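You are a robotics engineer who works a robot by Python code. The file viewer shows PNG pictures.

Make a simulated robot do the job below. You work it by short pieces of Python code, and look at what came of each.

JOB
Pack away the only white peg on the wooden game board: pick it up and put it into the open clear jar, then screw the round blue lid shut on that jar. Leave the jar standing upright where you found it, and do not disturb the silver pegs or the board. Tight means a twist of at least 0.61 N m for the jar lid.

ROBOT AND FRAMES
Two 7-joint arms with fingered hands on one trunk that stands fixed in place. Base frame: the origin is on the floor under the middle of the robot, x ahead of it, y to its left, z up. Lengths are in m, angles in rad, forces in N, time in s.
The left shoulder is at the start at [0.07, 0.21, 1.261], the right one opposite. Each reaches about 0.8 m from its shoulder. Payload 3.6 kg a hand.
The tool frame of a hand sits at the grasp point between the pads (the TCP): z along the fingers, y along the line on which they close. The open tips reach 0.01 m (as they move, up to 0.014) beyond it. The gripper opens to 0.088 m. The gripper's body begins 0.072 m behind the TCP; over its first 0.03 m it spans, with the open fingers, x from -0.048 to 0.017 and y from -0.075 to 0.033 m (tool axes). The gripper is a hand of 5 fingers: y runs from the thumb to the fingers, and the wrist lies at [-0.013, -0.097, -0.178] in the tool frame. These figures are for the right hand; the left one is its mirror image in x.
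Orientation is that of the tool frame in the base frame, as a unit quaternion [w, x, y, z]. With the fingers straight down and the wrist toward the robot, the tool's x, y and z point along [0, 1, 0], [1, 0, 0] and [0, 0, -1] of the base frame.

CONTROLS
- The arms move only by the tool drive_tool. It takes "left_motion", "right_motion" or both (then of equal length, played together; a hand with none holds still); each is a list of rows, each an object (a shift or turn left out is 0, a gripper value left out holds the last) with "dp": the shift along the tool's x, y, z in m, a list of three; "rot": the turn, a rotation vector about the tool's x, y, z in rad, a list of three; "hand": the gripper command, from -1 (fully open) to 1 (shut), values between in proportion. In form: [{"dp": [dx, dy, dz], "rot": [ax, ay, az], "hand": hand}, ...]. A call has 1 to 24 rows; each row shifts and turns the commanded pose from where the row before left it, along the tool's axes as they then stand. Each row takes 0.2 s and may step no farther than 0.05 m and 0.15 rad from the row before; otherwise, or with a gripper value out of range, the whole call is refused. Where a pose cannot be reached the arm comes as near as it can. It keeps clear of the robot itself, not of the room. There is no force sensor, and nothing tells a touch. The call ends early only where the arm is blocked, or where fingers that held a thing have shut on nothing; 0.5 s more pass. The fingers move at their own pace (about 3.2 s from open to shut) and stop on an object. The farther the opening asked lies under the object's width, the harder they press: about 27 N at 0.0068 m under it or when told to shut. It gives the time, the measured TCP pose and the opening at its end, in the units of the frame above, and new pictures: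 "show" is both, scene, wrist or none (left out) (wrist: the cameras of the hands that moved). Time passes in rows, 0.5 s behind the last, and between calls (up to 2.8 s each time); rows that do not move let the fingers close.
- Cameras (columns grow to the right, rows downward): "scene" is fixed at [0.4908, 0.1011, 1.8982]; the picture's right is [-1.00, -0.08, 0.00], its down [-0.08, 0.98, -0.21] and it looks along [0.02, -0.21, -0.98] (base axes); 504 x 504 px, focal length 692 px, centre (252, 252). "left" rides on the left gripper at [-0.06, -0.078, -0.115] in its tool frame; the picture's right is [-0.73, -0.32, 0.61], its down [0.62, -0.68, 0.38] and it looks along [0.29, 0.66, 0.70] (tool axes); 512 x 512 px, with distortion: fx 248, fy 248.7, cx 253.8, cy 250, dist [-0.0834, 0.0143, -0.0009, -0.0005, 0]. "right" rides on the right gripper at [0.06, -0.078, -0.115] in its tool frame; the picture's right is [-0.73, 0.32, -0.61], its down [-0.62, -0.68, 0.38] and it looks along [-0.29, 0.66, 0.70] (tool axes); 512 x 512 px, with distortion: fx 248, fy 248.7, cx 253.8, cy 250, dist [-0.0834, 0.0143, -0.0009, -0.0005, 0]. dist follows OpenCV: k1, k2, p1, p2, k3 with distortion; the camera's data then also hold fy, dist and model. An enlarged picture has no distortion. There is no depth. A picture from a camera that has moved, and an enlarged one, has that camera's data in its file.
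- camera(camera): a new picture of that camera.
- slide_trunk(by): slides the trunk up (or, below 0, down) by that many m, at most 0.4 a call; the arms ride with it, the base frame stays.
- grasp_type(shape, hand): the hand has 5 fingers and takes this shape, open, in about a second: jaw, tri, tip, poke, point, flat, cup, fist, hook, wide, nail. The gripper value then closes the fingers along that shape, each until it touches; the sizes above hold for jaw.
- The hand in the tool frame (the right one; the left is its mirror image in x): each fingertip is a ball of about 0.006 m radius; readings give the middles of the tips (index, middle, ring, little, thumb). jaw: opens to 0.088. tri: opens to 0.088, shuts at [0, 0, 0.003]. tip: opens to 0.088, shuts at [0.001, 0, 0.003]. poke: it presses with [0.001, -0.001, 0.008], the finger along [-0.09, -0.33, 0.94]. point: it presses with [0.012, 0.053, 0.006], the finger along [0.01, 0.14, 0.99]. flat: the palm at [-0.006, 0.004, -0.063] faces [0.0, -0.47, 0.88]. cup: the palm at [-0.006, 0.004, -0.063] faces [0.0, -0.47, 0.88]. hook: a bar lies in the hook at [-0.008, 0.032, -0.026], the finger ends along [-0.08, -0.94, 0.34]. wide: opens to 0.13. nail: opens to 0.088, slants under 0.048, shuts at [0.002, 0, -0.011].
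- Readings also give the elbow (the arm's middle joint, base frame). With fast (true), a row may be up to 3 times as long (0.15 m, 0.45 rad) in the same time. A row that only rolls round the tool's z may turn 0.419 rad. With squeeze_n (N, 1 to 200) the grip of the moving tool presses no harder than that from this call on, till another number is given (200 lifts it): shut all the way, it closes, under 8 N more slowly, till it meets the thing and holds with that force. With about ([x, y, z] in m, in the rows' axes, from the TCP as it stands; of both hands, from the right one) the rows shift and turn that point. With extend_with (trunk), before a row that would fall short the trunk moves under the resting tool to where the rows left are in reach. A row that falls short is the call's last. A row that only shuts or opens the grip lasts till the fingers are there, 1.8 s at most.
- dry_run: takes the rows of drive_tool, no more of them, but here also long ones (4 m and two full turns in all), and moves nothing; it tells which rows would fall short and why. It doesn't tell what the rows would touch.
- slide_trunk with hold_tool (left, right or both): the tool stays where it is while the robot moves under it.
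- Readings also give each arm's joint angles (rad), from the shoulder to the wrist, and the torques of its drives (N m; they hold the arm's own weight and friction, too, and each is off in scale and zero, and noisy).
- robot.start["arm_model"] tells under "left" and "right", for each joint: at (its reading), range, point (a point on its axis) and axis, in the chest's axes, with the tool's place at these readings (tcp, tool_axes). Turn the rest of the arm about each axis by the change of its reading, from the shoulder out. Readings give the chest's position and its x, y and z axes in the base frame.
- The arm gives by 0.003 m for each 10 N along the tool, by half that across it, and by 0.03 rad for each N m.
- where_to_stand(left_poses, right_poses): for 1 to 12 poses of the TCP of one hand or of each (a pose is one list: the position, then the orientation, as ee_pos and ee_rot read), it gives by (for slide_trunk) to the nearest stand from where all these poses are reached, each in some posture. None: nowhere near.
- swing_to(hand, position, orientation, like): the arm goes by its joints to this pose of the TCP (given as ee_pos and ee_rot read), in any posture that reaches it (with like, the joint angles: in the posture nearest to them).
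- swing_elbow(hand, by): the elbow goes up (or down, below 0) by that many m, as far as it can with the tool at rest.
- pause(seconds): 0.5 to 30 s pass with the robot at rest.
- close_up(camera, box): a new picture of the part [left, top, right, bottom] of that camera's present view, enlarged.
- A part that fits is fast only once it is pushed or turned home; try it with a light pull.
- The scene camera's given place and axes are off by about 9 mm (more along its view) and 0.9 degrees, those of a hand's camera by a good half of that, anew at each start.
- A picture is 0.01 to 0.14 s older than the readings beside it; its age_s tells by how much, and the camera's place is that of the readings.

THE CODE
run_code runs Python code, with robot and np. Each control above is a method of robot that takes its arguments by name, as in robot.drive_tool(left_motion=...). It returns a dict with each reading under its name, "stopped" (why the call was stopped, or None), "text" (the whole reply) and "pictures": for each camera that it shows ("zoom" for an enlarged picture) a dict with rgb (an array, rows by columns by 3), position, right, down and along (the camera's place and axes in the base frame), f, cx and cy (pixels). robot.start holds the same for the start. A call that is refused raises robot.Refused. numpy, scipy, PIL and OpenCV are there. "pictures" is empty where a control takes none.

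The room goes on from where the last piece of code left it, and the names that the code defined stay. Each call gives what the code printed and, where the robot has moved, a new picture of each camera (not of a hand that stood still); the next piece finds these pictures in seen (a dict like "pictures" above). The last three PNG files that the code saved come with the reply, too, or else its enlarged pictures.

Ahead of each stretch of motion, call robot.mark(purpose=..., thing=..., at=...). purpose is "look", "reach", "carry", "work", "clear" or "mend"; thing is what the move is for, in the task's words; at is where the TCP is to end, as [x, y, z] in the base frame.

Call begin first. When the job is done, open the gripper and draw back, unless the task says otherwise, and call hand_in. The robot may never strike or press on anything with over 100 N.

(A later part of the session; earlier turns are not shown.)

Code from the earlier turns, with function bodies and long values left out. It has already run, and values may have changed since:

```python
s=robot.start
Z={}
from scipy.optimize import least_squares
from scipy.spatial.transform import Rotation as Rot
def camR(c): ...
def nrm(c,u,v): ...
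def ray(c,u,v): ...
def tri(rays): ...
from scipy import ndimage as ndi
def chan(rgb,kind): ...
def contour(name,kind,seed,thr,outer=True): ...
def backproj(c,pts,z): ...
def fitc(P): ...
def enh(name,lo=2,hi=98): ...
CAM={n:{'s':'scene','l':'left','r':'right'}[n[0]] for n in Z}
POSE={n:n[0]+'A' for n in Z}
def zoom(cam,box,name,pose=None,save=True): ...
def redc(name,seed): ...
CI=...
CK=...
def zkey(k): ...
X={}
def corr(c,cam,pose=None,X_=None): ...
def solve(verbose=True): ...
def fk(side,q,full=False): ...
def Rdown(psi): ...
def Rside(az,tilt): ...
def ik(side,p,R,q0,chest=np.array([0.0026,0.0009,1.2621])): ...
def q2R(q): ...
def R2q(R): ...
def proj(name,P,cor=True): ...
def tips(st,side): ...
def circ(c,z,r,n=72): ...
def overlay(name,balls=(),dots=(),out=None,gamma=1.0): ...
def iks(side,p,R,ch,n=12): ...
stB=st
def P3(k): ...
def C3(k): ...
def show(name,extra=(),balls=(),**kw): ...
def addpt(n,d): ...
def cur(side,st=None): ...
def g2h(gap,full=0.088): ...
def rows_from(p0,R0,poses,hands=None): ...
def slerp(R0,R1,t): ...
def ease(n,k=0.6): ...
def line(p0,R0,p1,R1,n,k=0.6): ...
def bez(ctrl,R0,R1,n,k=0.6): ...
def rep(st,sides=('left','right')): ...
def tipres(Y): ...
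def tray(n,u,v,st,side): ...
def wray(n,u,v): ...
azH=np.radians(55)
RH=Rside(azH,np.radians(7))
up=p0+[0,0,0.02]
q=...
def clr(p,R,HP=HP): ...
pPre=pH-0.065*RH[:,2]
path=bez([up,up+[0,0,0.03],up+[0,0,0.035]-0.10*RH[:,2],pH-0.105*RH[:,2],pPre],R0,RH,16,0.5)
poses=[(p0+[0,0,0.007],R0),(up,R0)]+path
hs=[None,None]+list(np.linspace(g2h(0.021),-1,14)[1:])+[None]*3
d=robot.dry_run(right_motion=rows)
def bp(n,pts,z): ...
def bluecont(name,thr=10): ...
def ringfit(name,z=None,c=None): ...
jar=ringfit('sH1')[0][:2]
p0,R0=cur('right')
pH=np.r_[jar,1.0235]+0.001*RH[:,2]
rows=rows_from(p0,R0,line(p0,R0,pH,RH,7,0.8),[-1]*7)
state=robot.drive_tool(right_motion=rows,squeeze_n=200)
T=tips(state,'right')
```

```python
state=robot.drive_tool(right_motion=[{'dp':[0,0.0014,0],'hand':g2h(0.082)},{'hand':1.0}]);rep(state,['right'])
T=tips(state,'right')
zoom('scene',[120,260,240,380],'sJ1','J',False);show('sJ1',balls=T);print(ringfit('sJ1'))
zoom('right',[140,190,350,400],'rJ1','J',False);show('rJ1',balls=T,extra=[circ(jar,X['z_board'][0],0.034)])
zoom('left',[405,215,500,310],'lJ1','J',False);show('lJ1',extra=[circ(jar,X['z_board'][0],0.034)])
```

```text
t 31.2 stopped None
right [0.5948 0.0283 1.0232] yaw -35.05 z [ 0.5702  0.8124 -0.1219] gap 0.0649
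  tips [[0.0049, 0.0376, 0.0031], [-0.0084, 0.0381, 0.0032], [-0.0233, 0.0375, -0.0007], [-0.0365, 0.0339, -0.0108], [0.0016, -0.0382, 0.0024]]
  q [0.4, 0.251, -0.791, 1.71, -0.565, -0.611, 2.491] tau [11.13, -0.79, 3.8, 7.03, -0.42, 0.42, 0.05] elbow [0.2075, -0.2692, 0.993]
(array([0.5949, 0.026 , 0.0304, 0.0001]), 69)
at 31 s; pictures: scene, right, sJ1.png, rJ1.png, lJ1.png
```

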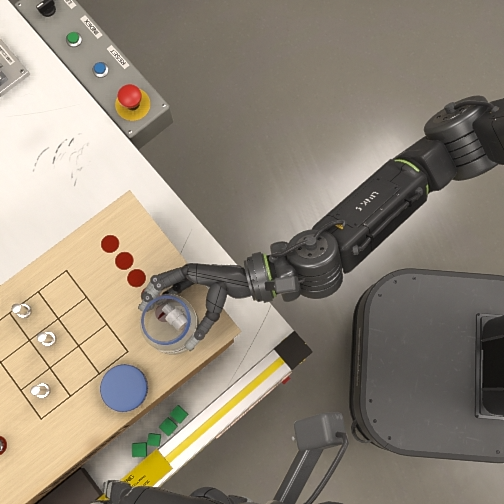

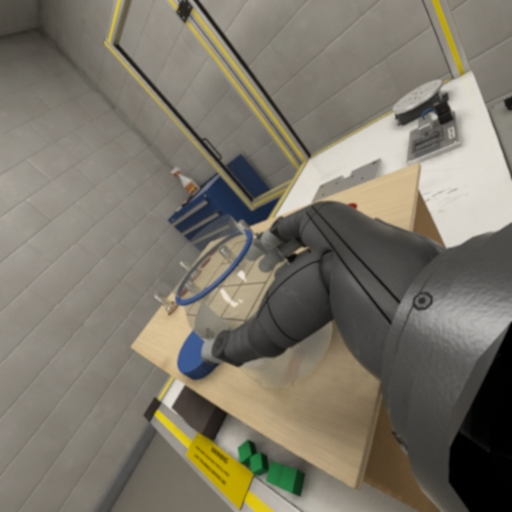

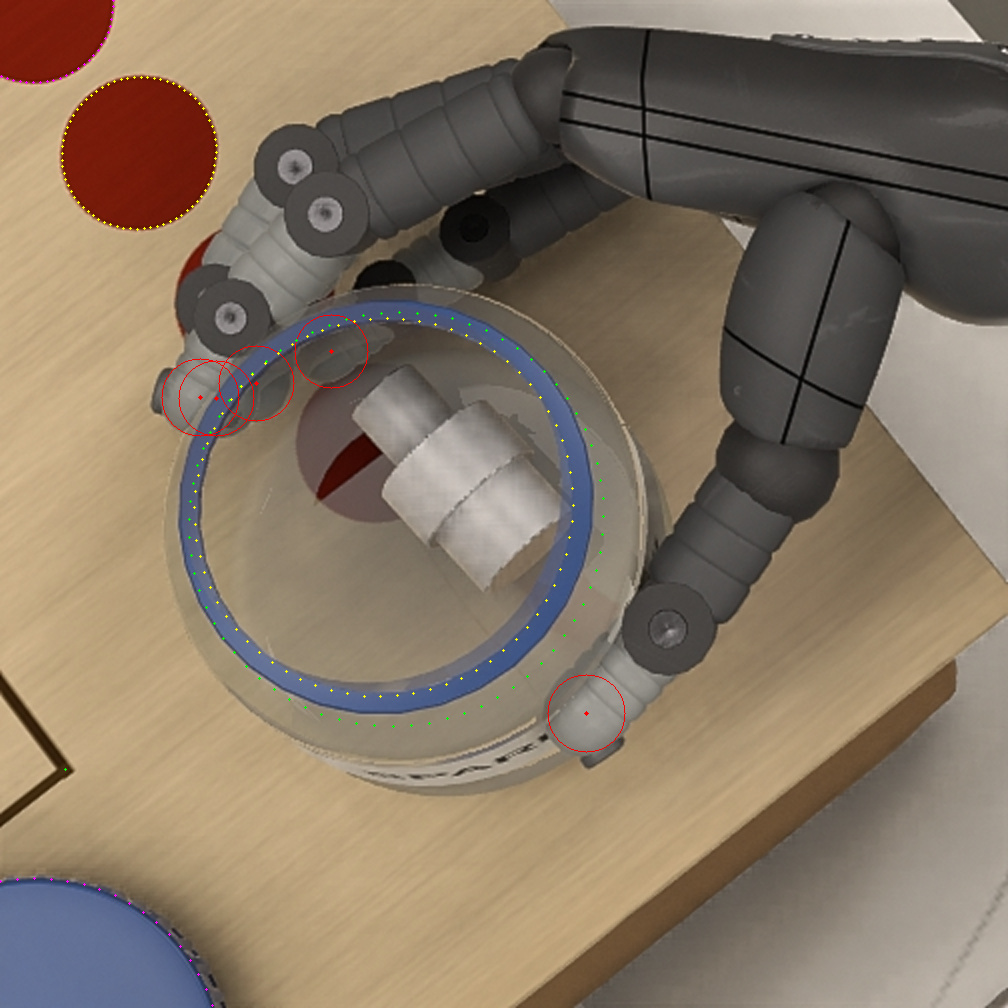

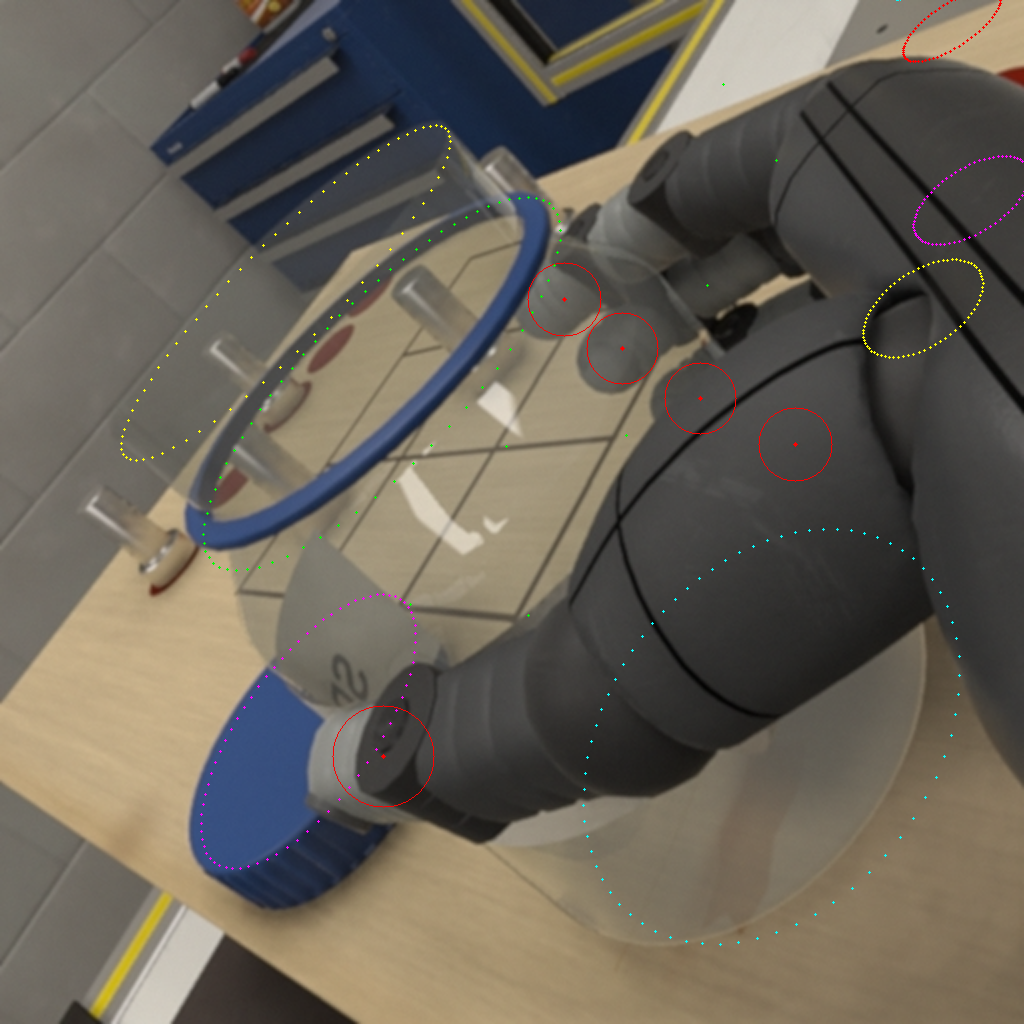

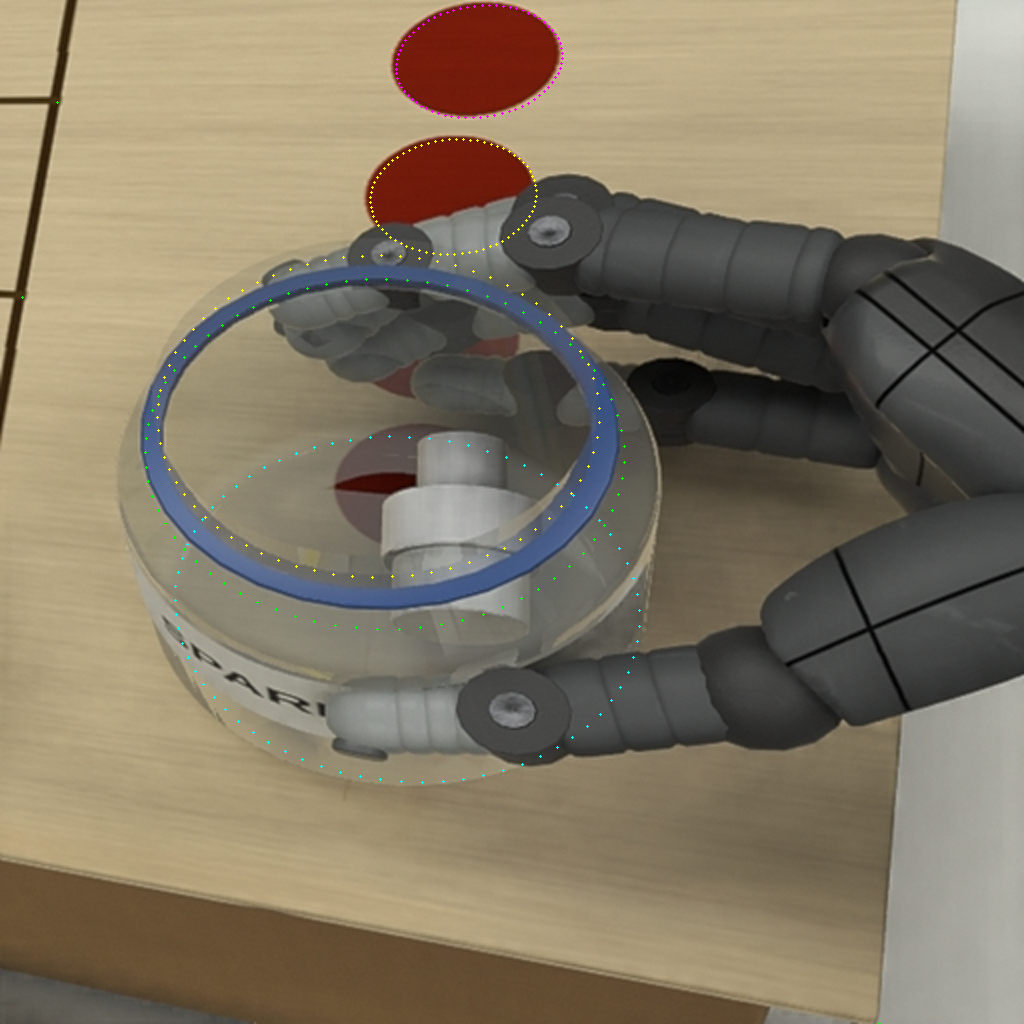

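```python
stJ=state
def fitpose(pose,pts,circs=(),sig=(0.0007,0.003)):
    # refine only this view's pose from fixed board features
    def f(x):
        X['pose_'+pose]=x; r=[x[:3]/sig[0],x[3:]/sig[1]]
        for n,k,u,v in pts:
            P=P3(k) if isinstance(k,str) else k
            uv,d=proj(n,P); r.append((uv[0]-np.array([u,v])/2)/0.7)
        for n,k,p in circs:
            W=bp(n,p,X['z_'+CK[k][1]][0]); e=np.linalg.norm(W[:,:2]-X['xy_'+CK[k][0]],axis=1); r.append((e-e.mean())/0.0003)
        return np.concatenate(r)
    r=least_squares(f,np.zeros(6),x_scale=1e-3);X['pose_'+pose]=r.x;print(pose,r.x,'cost',round(r.cost,1))
fitpose('rJ',[('rJ1','g00',516,618),('rJ1','g10',613,438),('rJ1','g11',497,447)])
fitpose('lJ',[('lJ1','g20',55,101),('lJ1','g10',19,294)],[('lJ1','red2',contour('lJ1','red',(238,30),-90))])
def edgepts(name,P,c3,thr=12,w=14,kind='blue'):
    # outer edge of the blue thing near the projected curve P
    im=bluecont(name);uv=proj(name,P)[0];cc=proj(name,c3)[0][0];out=[]
    tg=np.roll(uv,-1,0)-np.roll(uv,1,0);nn=np.c_[tg[:,1],-tg[:,0]];nn/=np.linalg.norm(nn,axis=1)[:,None]
    nn*=np.sign(((uv-cc)*nn).sum(1))[:,None]
    for p,n in zip(uv,nn):
        t=np.linspace(w,-w,8*w+1);Q=p+t[:,None]*n
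        if Q.min()<1 or Q.max()>im.shape[0]-1: continue
        val=ndi.map_coordinates(im,[Q[:,1]-.5,Q[:,0]-.5],order=1);i=np.argmax(val>thr)
        if i>0: out.append(Q[i])
    return np.array(out)
def circ3(c,n,r,m=72):
    n=n/np.linalg.norm(n);u=np.cross([0,1,0],n);u/=np.linalg.norm(u);v=np.cross(n,u)
    a=np.linspace(0,2*np.pi,m,endpoint=False);return c+r*(np.cos(a)[:,None]*u+np.sin(a)[:,None]*v)
def fit3(obs,c0,r,h=0.0,n0=(0,0)):
    # silhouette of a short cylinder (half height h) against edge points
    def f(x):
        c=x[:3];n=np.r_[x[3:5],1];n/=np.linalg.norm(n);res=[]
        P=np.r_[circ3(c+h*n,n,r,180),circ3(c-h*n,n,r,180)]
        for name,pts in obs:
            uv,d=proj(name,P)
            from scipy.spatial import ConvexHull
            E=ConvexHull(uv).equations
            res.append((pts@E[:,:2].T+E[:,2]).max(1)*d.mean()/Z[name]['f']*1000)
        return np.concatenate(res)
    s_=least_squares(f,np.r_[c0,n0],x_scale=[1e-3]*3+[.02]*2,loss='soft_l1',f_scale=0.3,diff_step=None)
    return s_.x,np.median(abs(s_.fun))
c0=np.array([0.5949,0.026,1.053])
ob=[(n,edgepts(n,circ(c0,c0[2],0.0304),c0,w=16)) for n in ('sJ1','rJ1','lJ1')]
xj,e=fit3(ob,c0,0.0302,0.0005);print([len(o[1]) for o in ob],xj,e,np.degrees(xj[3:]))
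c1=np.r_[jar,1.0516]
fitpose('rH',[('rH1','g00',512,632),('rH1','g10',648,520),('rH1','g11',582,521),('rH1','g20',713,415)])
ob0=[(n,edgepts(n,circ(c1,c1[2],0.0304),c1,w=8)) for n in ('sH1','rH1')]
x0,e=fit3(ob0,c1,0.0302,0.0005);print('before',x0,e,np.degrees(x0[3:]))
nj=np.r_[xj[3:],1];nj/=np.linalg.norm(nj)
for n in ('sJ1','rJ1','lJ1'): overlay(n,dots=[circ3(xj[:3],nj,0.0302),circ3(xj[:3]+0.0162*nj,nj,0.0273),circ3(xj[:3]-0.0828*nj,nj,0.034),circ3(xj[:3]-0.0526*nj,nj,0.0365)])
```

```text
rJ [ 0.0013 -0.0003 -0.0001  0.0005  0.0048 -0.0015] cost 5.5
lJ [ 0.0001  0.0001 -0.     -0.001   0.0008 -0.0001] cost 1.4
[72, 41, 72] [ 0.5947  0.0262  1.0527  0.0155 -0.0195] 0.1262959466793818 [ 0.886  -1.1176]
rH [ 0.0042  0.0009  0.002   0.0032  0.0009 -0.0296] cost 653.1
Traceback (most recent call last):
  File "code25", line 49, in <module>
    x0,e=fit3(ob0,c1,0.0302,0.0005);print('before',x0,e,np.degrees(x0[3:]))
         ~~~~^^^^^^^^^^^^^^^^^^^^^^
  File "code25", line 41, in fit3
    s_=least_squares(f,np.r_[c0,n0],x_scale=[1e-3]*3+[.02]*2,loss='soft_l1',f_scale=0.3,diff_step=None)
  File "code25", line 39, in f
    res.append((pts@E[:,:2].T+E[:,2]).max(1)*d.mean()/Z[name]['f']*1000)
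                ~~~^~~~~~~~~~
ValueError: matmul: Input operand 1 has a mismatch in its core dimension 0, with gufunc signature (n?,k),(k,m?)->(n?,m?) (size 2 is different from 0)
at 31 s; pictures: none, as the robot has not moved
```

```python
X['pose_rH']=np.zeros(6)
nj=np.r_[xj[3:],1];nj/=np.linalg.norm(nj)
for n in ('sJ1','rJ1','lJ1'): overlay(n,dots=[circ3(xj[:3],nj,0.0302),circ3(xj[:3]+0.0162*nj,nj,0.0273),circ3(xj[:3]-0.0828*nj,nj,0.034),circ3(xj[:3]-0.0526*nj,nj,0.0365)])
```

```text
at 31 s; pictures: sJ1.png, rJ1.png, lJ1.png
```

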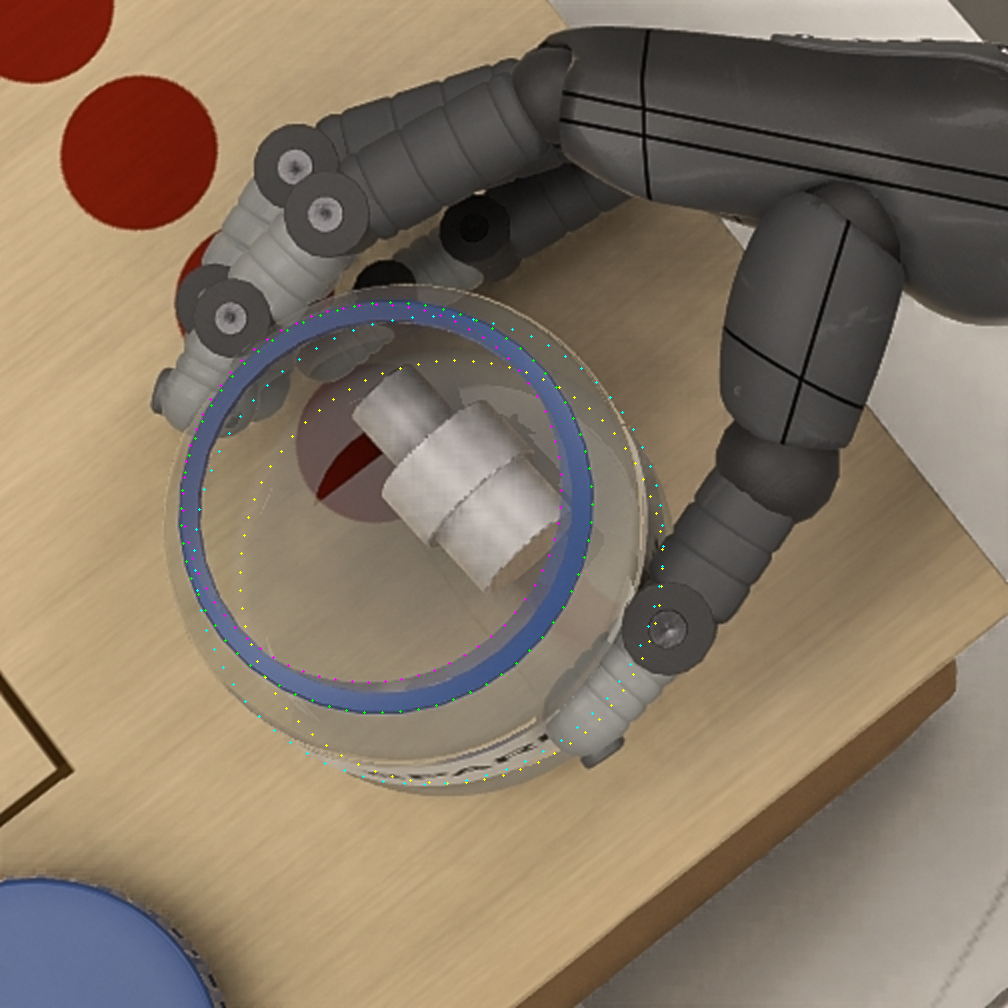

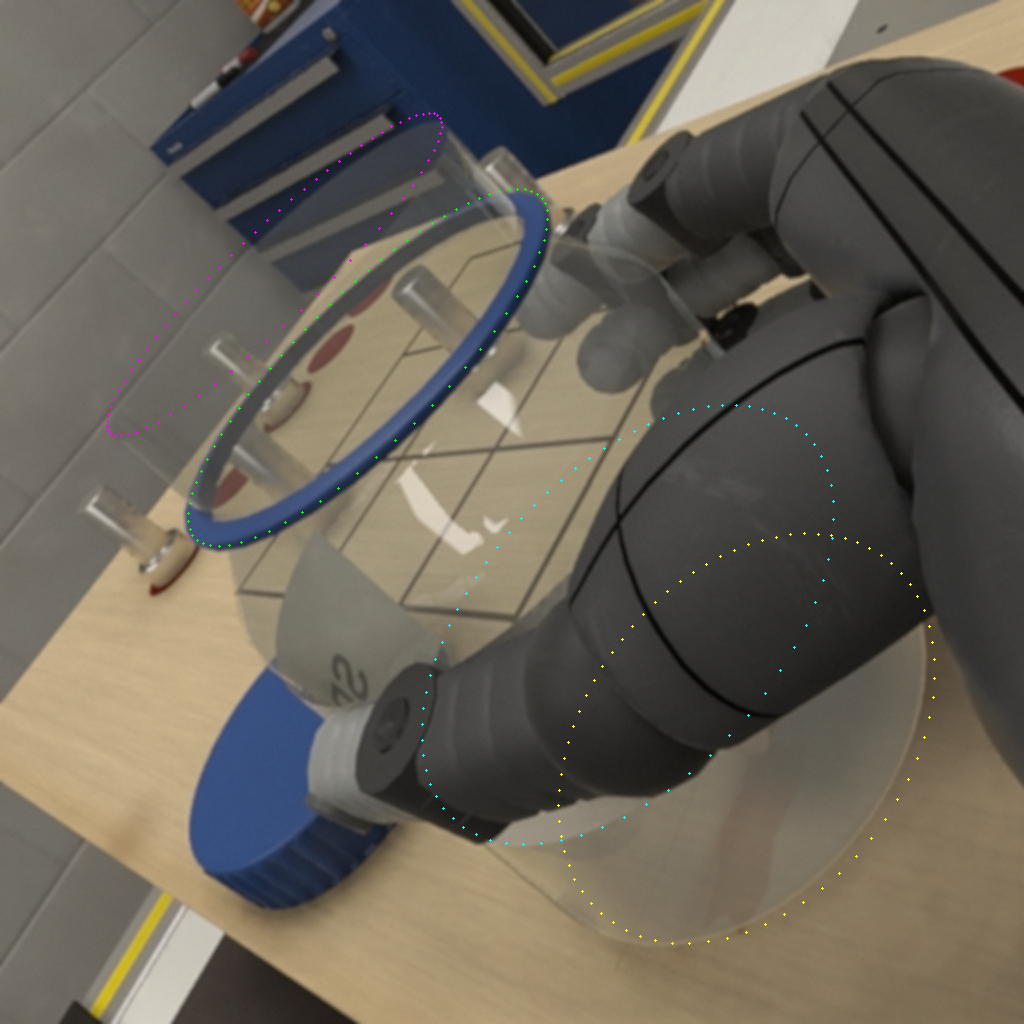

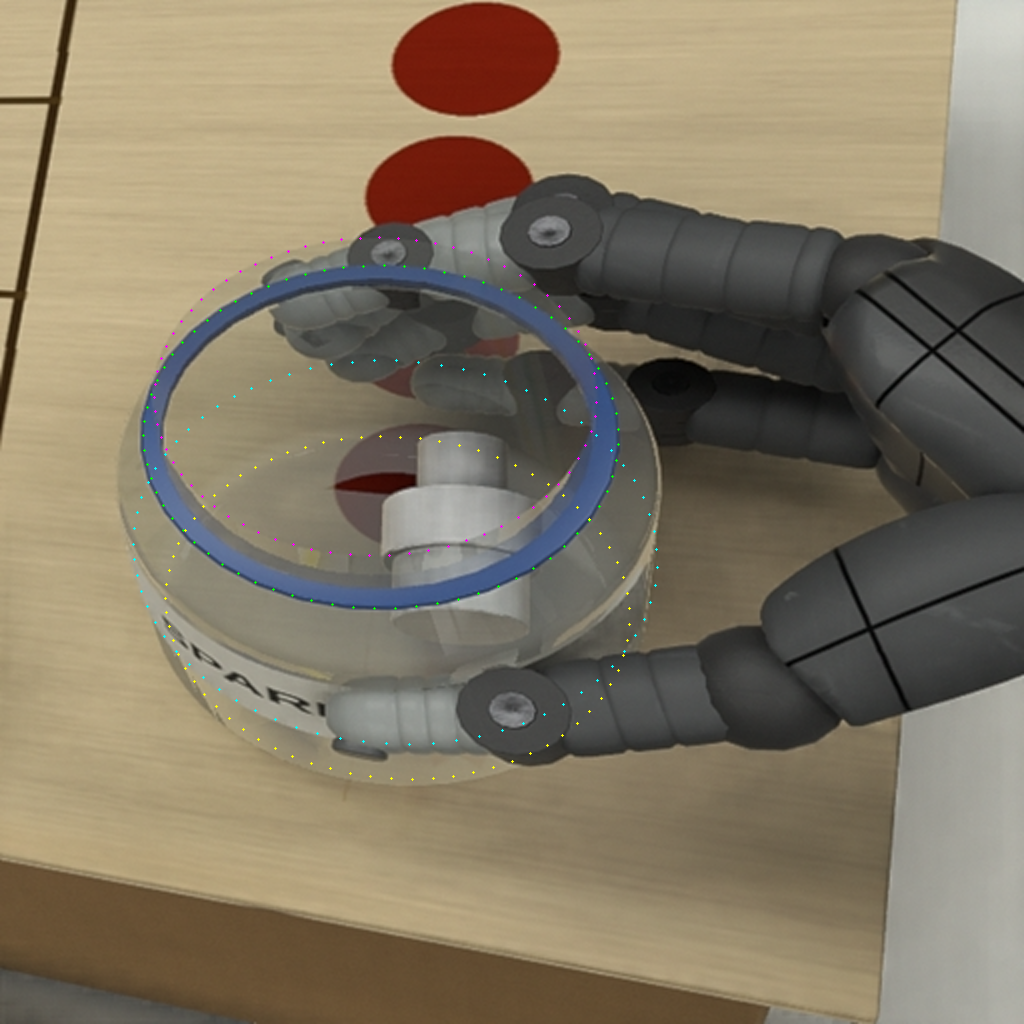

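```python
lid=X['xy_lid'].copy();psiL=np.radians(-15)
preL=np.array([0.645,0.125,1.135])
q,e=ik('left',preL,Rdown(psiL),np.array([1.5,0.4,-1.5,1.4,1.0,-1.15,0.7]));print(q,e)
robot.mark(purpose='reach',thing='blue lid',at=[float(lid[0]),float(lid[1]),0.980])
state=robot.grasp_type(shape='tri',hand='left')
state=robot.swing_to(hand='left',position=preL.tolist(),orientation=R2q(Rdown(psiL)),like=q.tolist());rep(state)
stK=state
T=tips(state,'left')[[0,1,4]]
zoom('left',[290,230,490,430],'lK1','K',False);show('lK1',balls=T)
zoom('scene',[40,320,180,460],'sK1','K',False);show('sK1',balls=T)
```

```text
[ 1.559   0.5858 -1.3942  1.4299  1.1772 -1.1995  0.6174] 1.381189969892411e-06
t 36.6 stopped None
left [0.646  0.1258 1.1349] yaw -14.79 z [-0.0004 -0.0028 -1.    ] gap 0.0864
  tips [[-0.0072, 0.0497, 0.0018], [0.0064, 0.0496, 0.003], [0.0215, -0.0063, -0.0464], [0.0309, -0.0074, -0.0522], [-0.0005, -0.0502, 0.0004]]
  q [1.571, 0.595, -1.403, 1.449, 1.182, -1.199, 0.632] tau [14.05, 0.76, 4.89, 1.34, -0.2, 0.52, 0.18] elbow [0.3407, 0.3576, 1.2681]
right [0.5947 0.0283 1.0232] yaw -35.08 z [ 0.5708  0.8122 -0.1206] gap 0.0611
  tips [[0.0049, 0.0376, 0.0031], [-0.0084, 0.0381, 0.0032], [-0.0233, 0.0375, -0.0007], [-0.0365, 0.0344, -0.0101], [-0.0006, -0.0394, 0.0028]]
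  q [0.398, 0.253, -0.792, 1.712, -0.569, -0.611, 2.494] tau [10.92, -1.01, 4.2, 6.98, -0.44, 0.41, 0.01] elbow [0.2066, -0.2681, 0.9923]
at 37 s; pictures: scene, right, left, lK1.png, sK1.png
```

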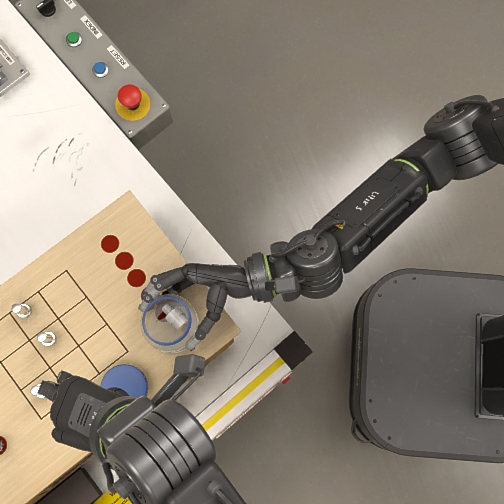

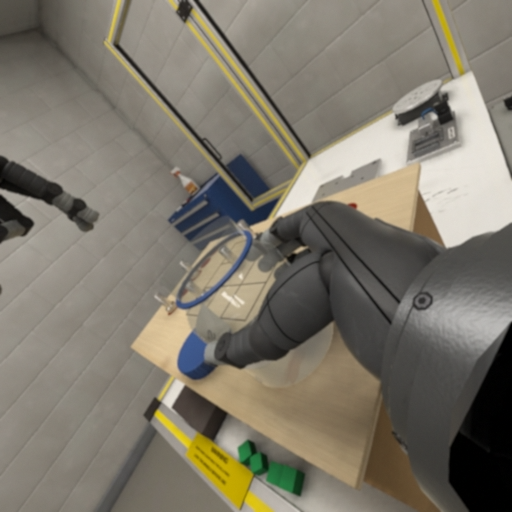

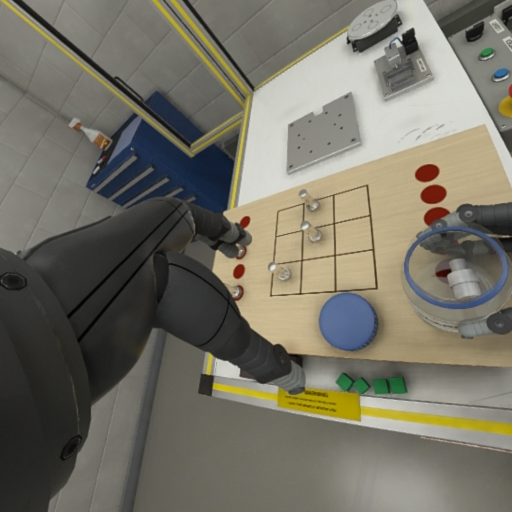

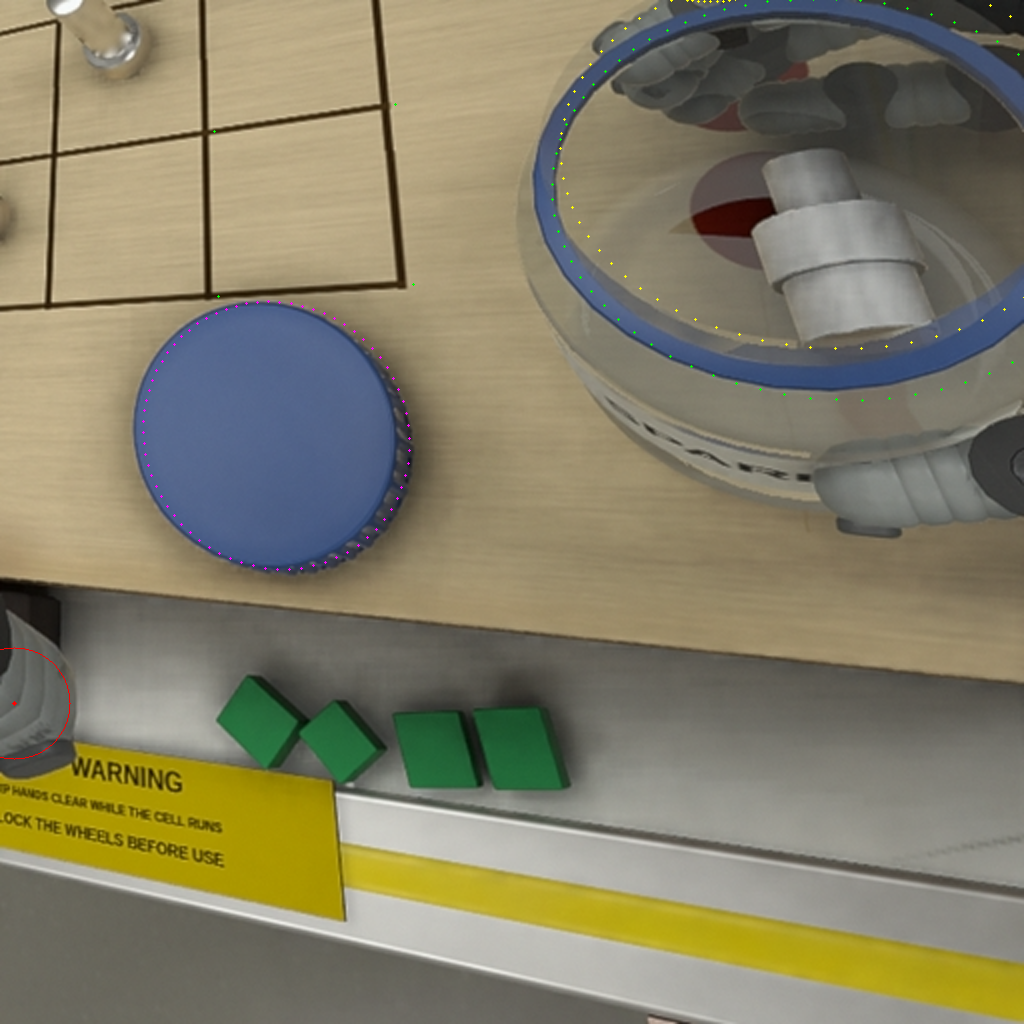

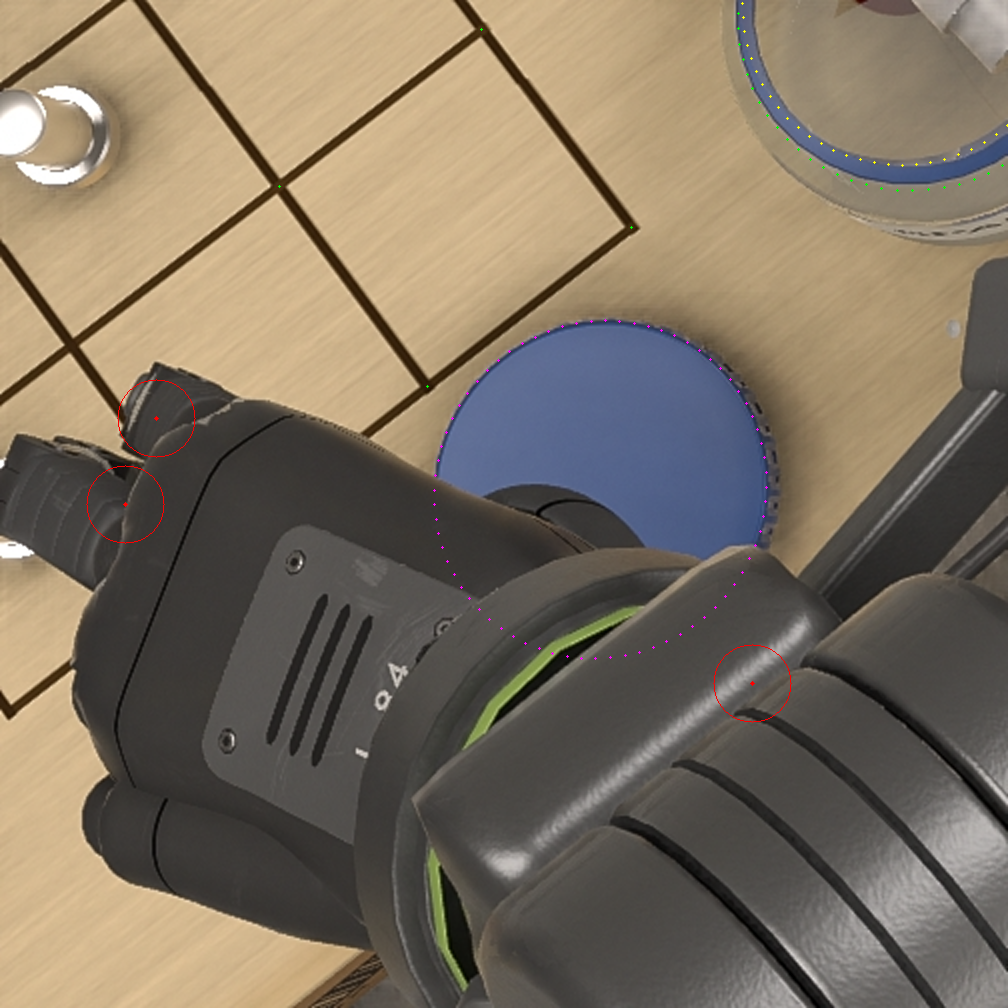

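```python
addpt('lK1',{'g00':(402,285),'g01':(209,296),'g11':(206,132),'g10':(385,106)})
c0=np.r_[lid,X['z_lid']]
CI['lid'].append(('lK1',np.array([(134,425),(150,365),(195,317),(255,302),(320,320),(375,372),(398,440),(382,505),(335,553),(275,568),(205,547),(153,492)])/2))
CI['lid'][0]=('s1',np.array([(80,800),(135,668),(265,617),(255,982),(130,925),(441,800)])/2)
D=solve(False);print({k:np.round(v,2) for k,v in D.items() if 'K' in k[1] or k[0]=='lid'})
print({k:X[k] for k in ('cam_left','pose_lK','z_board','xy_lid','z_lid','r_lid')})
lid=X['xy_lid'].copy();zb=X['z_board'][0]
p0,R0=cur('left');RL=Rdown(psiL);pL=np.r_[lid,zb+0.0118]
N=12
lp=bez([p0,np.r_[lid,1.07],pL],R0,RL,N,1.0)
pr,Rr=cur('right');Rr1=Rot.from_rotvec([-0.03,-0.012,0]).as_matrix()@Rr
rp=line(pr,Rr,pr+[-0.0005,0.001,-0.001],Rr1,N)
lrows=rows_from(p0,R0,lp,np.linspace(-1,g2h(0.080),N+1)[1:]);rrows=rows_from(pr,Rr,rp)
d=robot.dry_run(left_motion=lrows,right_motion=rrows);print(d['text'])
if 'fall short' not in d['text']:
    state=robot.drive_tool(left_motion=lrows,right_motion=rrows);print(pL);rep(state)
    T=tips(state,'left')[[0,1,4]]
    zoom('left',[190,205,400,415],'lL1','L',False);show('lL1',balls=T)
    zoom('right',[125,290,255,420],'rL1','L',False);show('rL1',balls=T)
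    zoom('scene',[70,285,220,435],'sL1','L',False);show('sL1',balls=T)
```

```text
cost 124.15100130099418
{('g00', 'lK1'): array([ 0.27, -0.27]), ('g10', 'lK1'): array([ 0.15, -0.3 ]), ('g01', 'lK1'): array([-0.  ,  0.07]), ('g11', 'lK1'): array([-0.22,  0.19]), ('lid', 's1'): np.float64(0.37), ('lid', 'l1'): np.float64(0.14), ('lid', 'r1'): np.float64(0.14), ('lid', 'rB2'): np.float64(0.29), ('lid', 'lK1'): np.float64(0.42)}
{'cam_left': array([-0.0017, -0.0021, -0.0029, -0.0049,  0.0048, -0.0009]), 'pose_lK': array([ 0.0003, -0.0001, -0.0003, -0.0002,  0.0018, -0.0004]), 'z_board': array([0.9685]), 'xy_lid': array([0.6498, 0.1123]), 'z_lid': array([0.9834]), 'r_lid': array([0.0301])}
every row is in reach
left fingertips at the last pose, as now bent (base frame): [[0.694, 0.093, 0.978], [0.699, 0.106, 0.977], [0.648, 0.134, 1.026], [0.65, 0.144, 1.032], [0.6, 0.125, 0.979]]
right fingertips at the last pose, as now bent (base frame): [[0.629, 0.012, 1.028], [0.627, 0.009, 1.014], [0.625, 0.005, 1.001], [0.617, -0.004, 0.989], [0.565, 0.053, 1.021]]
[0.6498 0.1123 0.9803]
t 39.3 stopped None
left [0.6494 0.1139 0.9797] yaw -15.2 z [-0.0036  0.0048 -1.    ] gap 0.079
  tips [[-0.0067, 0.0433, 0.0045], [0.0065, 0.046, 0.0036], [0.0215, -0.0063, -0.0464], [0.0309, -0.0074, -0.0522], [-0.0004, -0.0476, 0.0022]]
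  q [1.323, 0.541, -1.501, 1.363, 0.969, -0.949, 0.707] tau [13.42, 0.42, 4.58, 1.89, -0.29, 0.63, 0.18] elbow [0.3391, 0.3422, 1.197]
right [0.5953 0.0293 1.0224] yaw -34.97 z [ 0.5705  0.8106 -0.1322] gap 0.0617
  tips [[0.0059, 0.0369, 0.003], [-0.0084, 0.0381, 0.0032], [-0.0233, 0.0375, -0.0007], [-0.0354, 0.0338, -0.0105], [0.0013, -0.0393, 0.0026]]
  q [0.401, 0.253, -0.796, 1.709, -0.579, -0.611, 2.48] tau [10.25, -0.06, 4.05, 6.7, -0.36, 0.18, 0.0] elbow [0.2054, -0.2665, 0.9909]
at 39 s; pictures: scene, left, lL1.png, rL1.png, sL1.png
```

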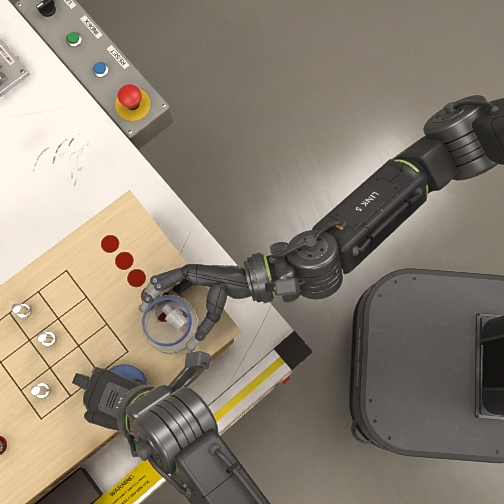

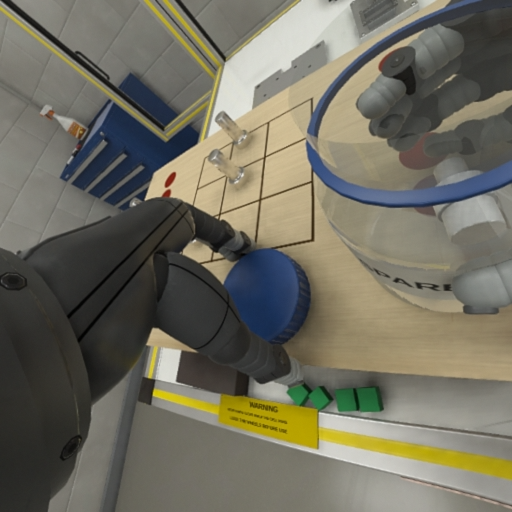

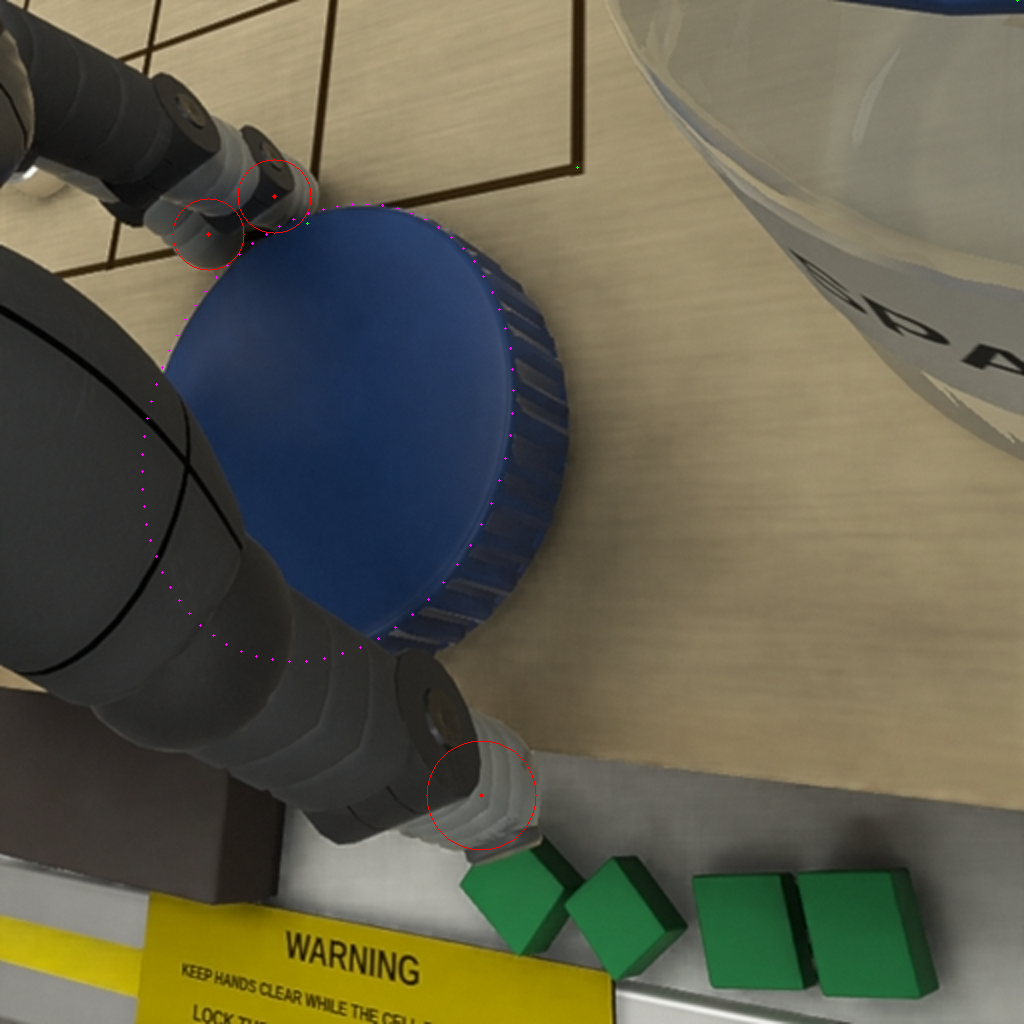

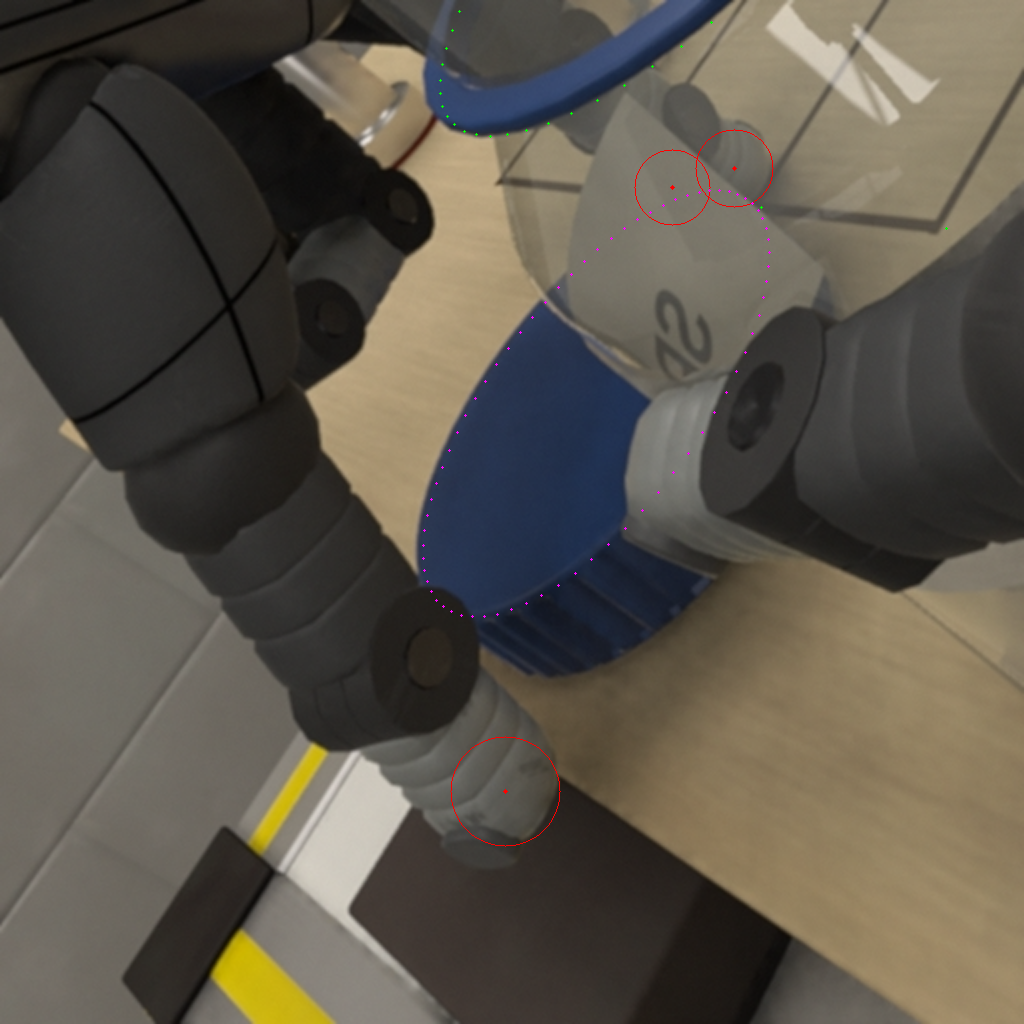

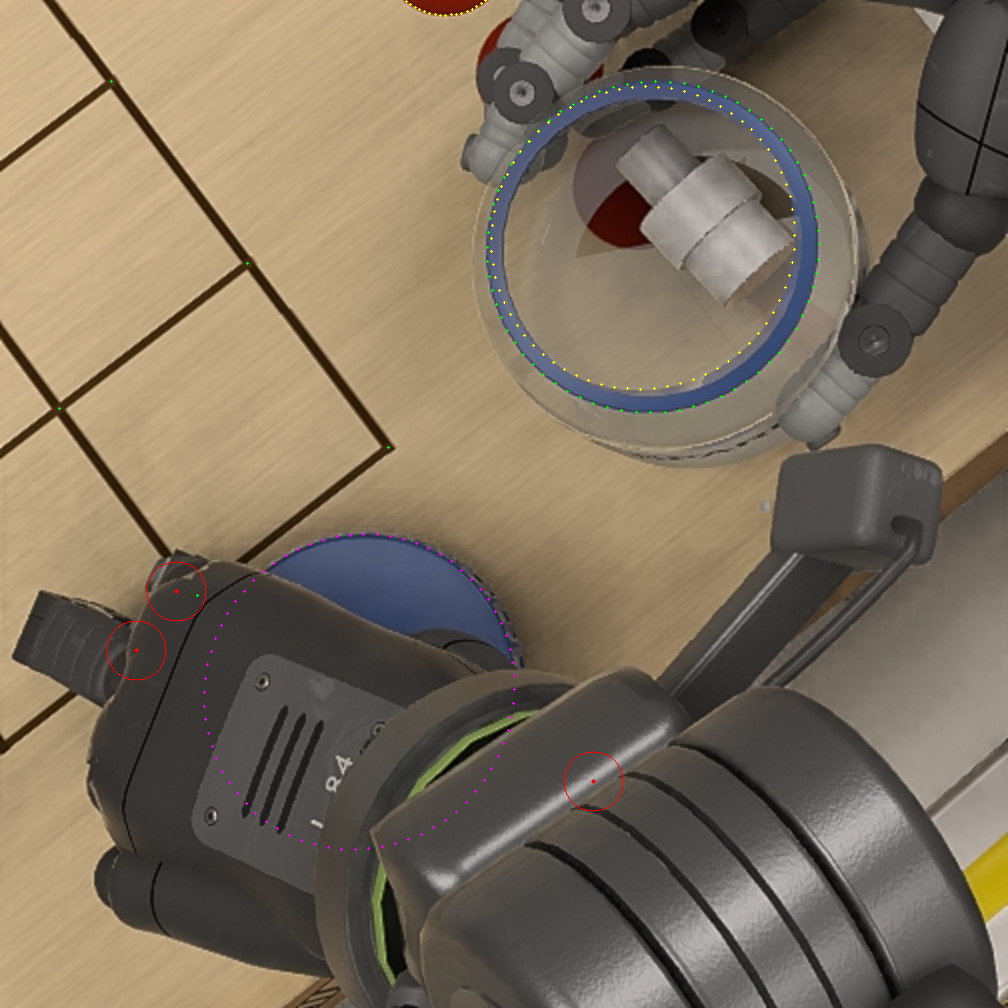

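```python
state=robot.drive_tool(left_motion=[{'dp':[-0.0013,0.0008,-0.0003],'hand':g2h(0.073)},{'hand':1.0}],squeeze_n=16);rep(state)
T=tips(state,'left')[[0,1,4]]
zoom('left',[190,205,400,415],'lM1','M',False);show('lM1',balls=T)
zoom('right',[125,290,255,420],'rM1','M',False);show('rM1',balls=T)
```

```text
t 41.3 stopped None
left [0.6496 0.1108 0.9809] yaw -15.2 z [-0.0036  0.0048 -1.    ] gap 0.0569
  tips [[-0.0069, 0.0378, 0.0053], [0.0075, 0.0357, 0.0027], [0.0216, -0.0072, -0.0505], [0.0305, -0.0065, -0.057], [-0.0008, -0.0314, 0.002]]
  q [1.323, 0.536, -1.499, 1.363, 0.965, -0.951, 0.71] tau [13.85, 0.67, 4.78, 2.1, -0.18, 0.54, 0.19] elbow [0.3416, 0.3397, 1.1955]
right [0.5954 0.0291 1.0225] yaw -34.97 z [ 0.5705  0.8106 -0.1322] gap 0.0617
  tips [[0.0059, 0.0369, 0.003], [-0.0084, 0.0381, 0.0032], [-0.0233, 0.0375, -0.0007], [-0.0354, 0.0338, -0.0105], [0.0013, -0.0393, 0.0026]]
  q [0.401, 0.253, -0.796, 1.709, -0.579, -0.611, 2.48] tau [10.42, -0.63, 4.06, 6.45, -0.37, 0.28, -0.02] elbow [0.2054, -0.2665, 0.9909]
at 41 s; pictures: scene, left, lM1.png, rM1.png
```

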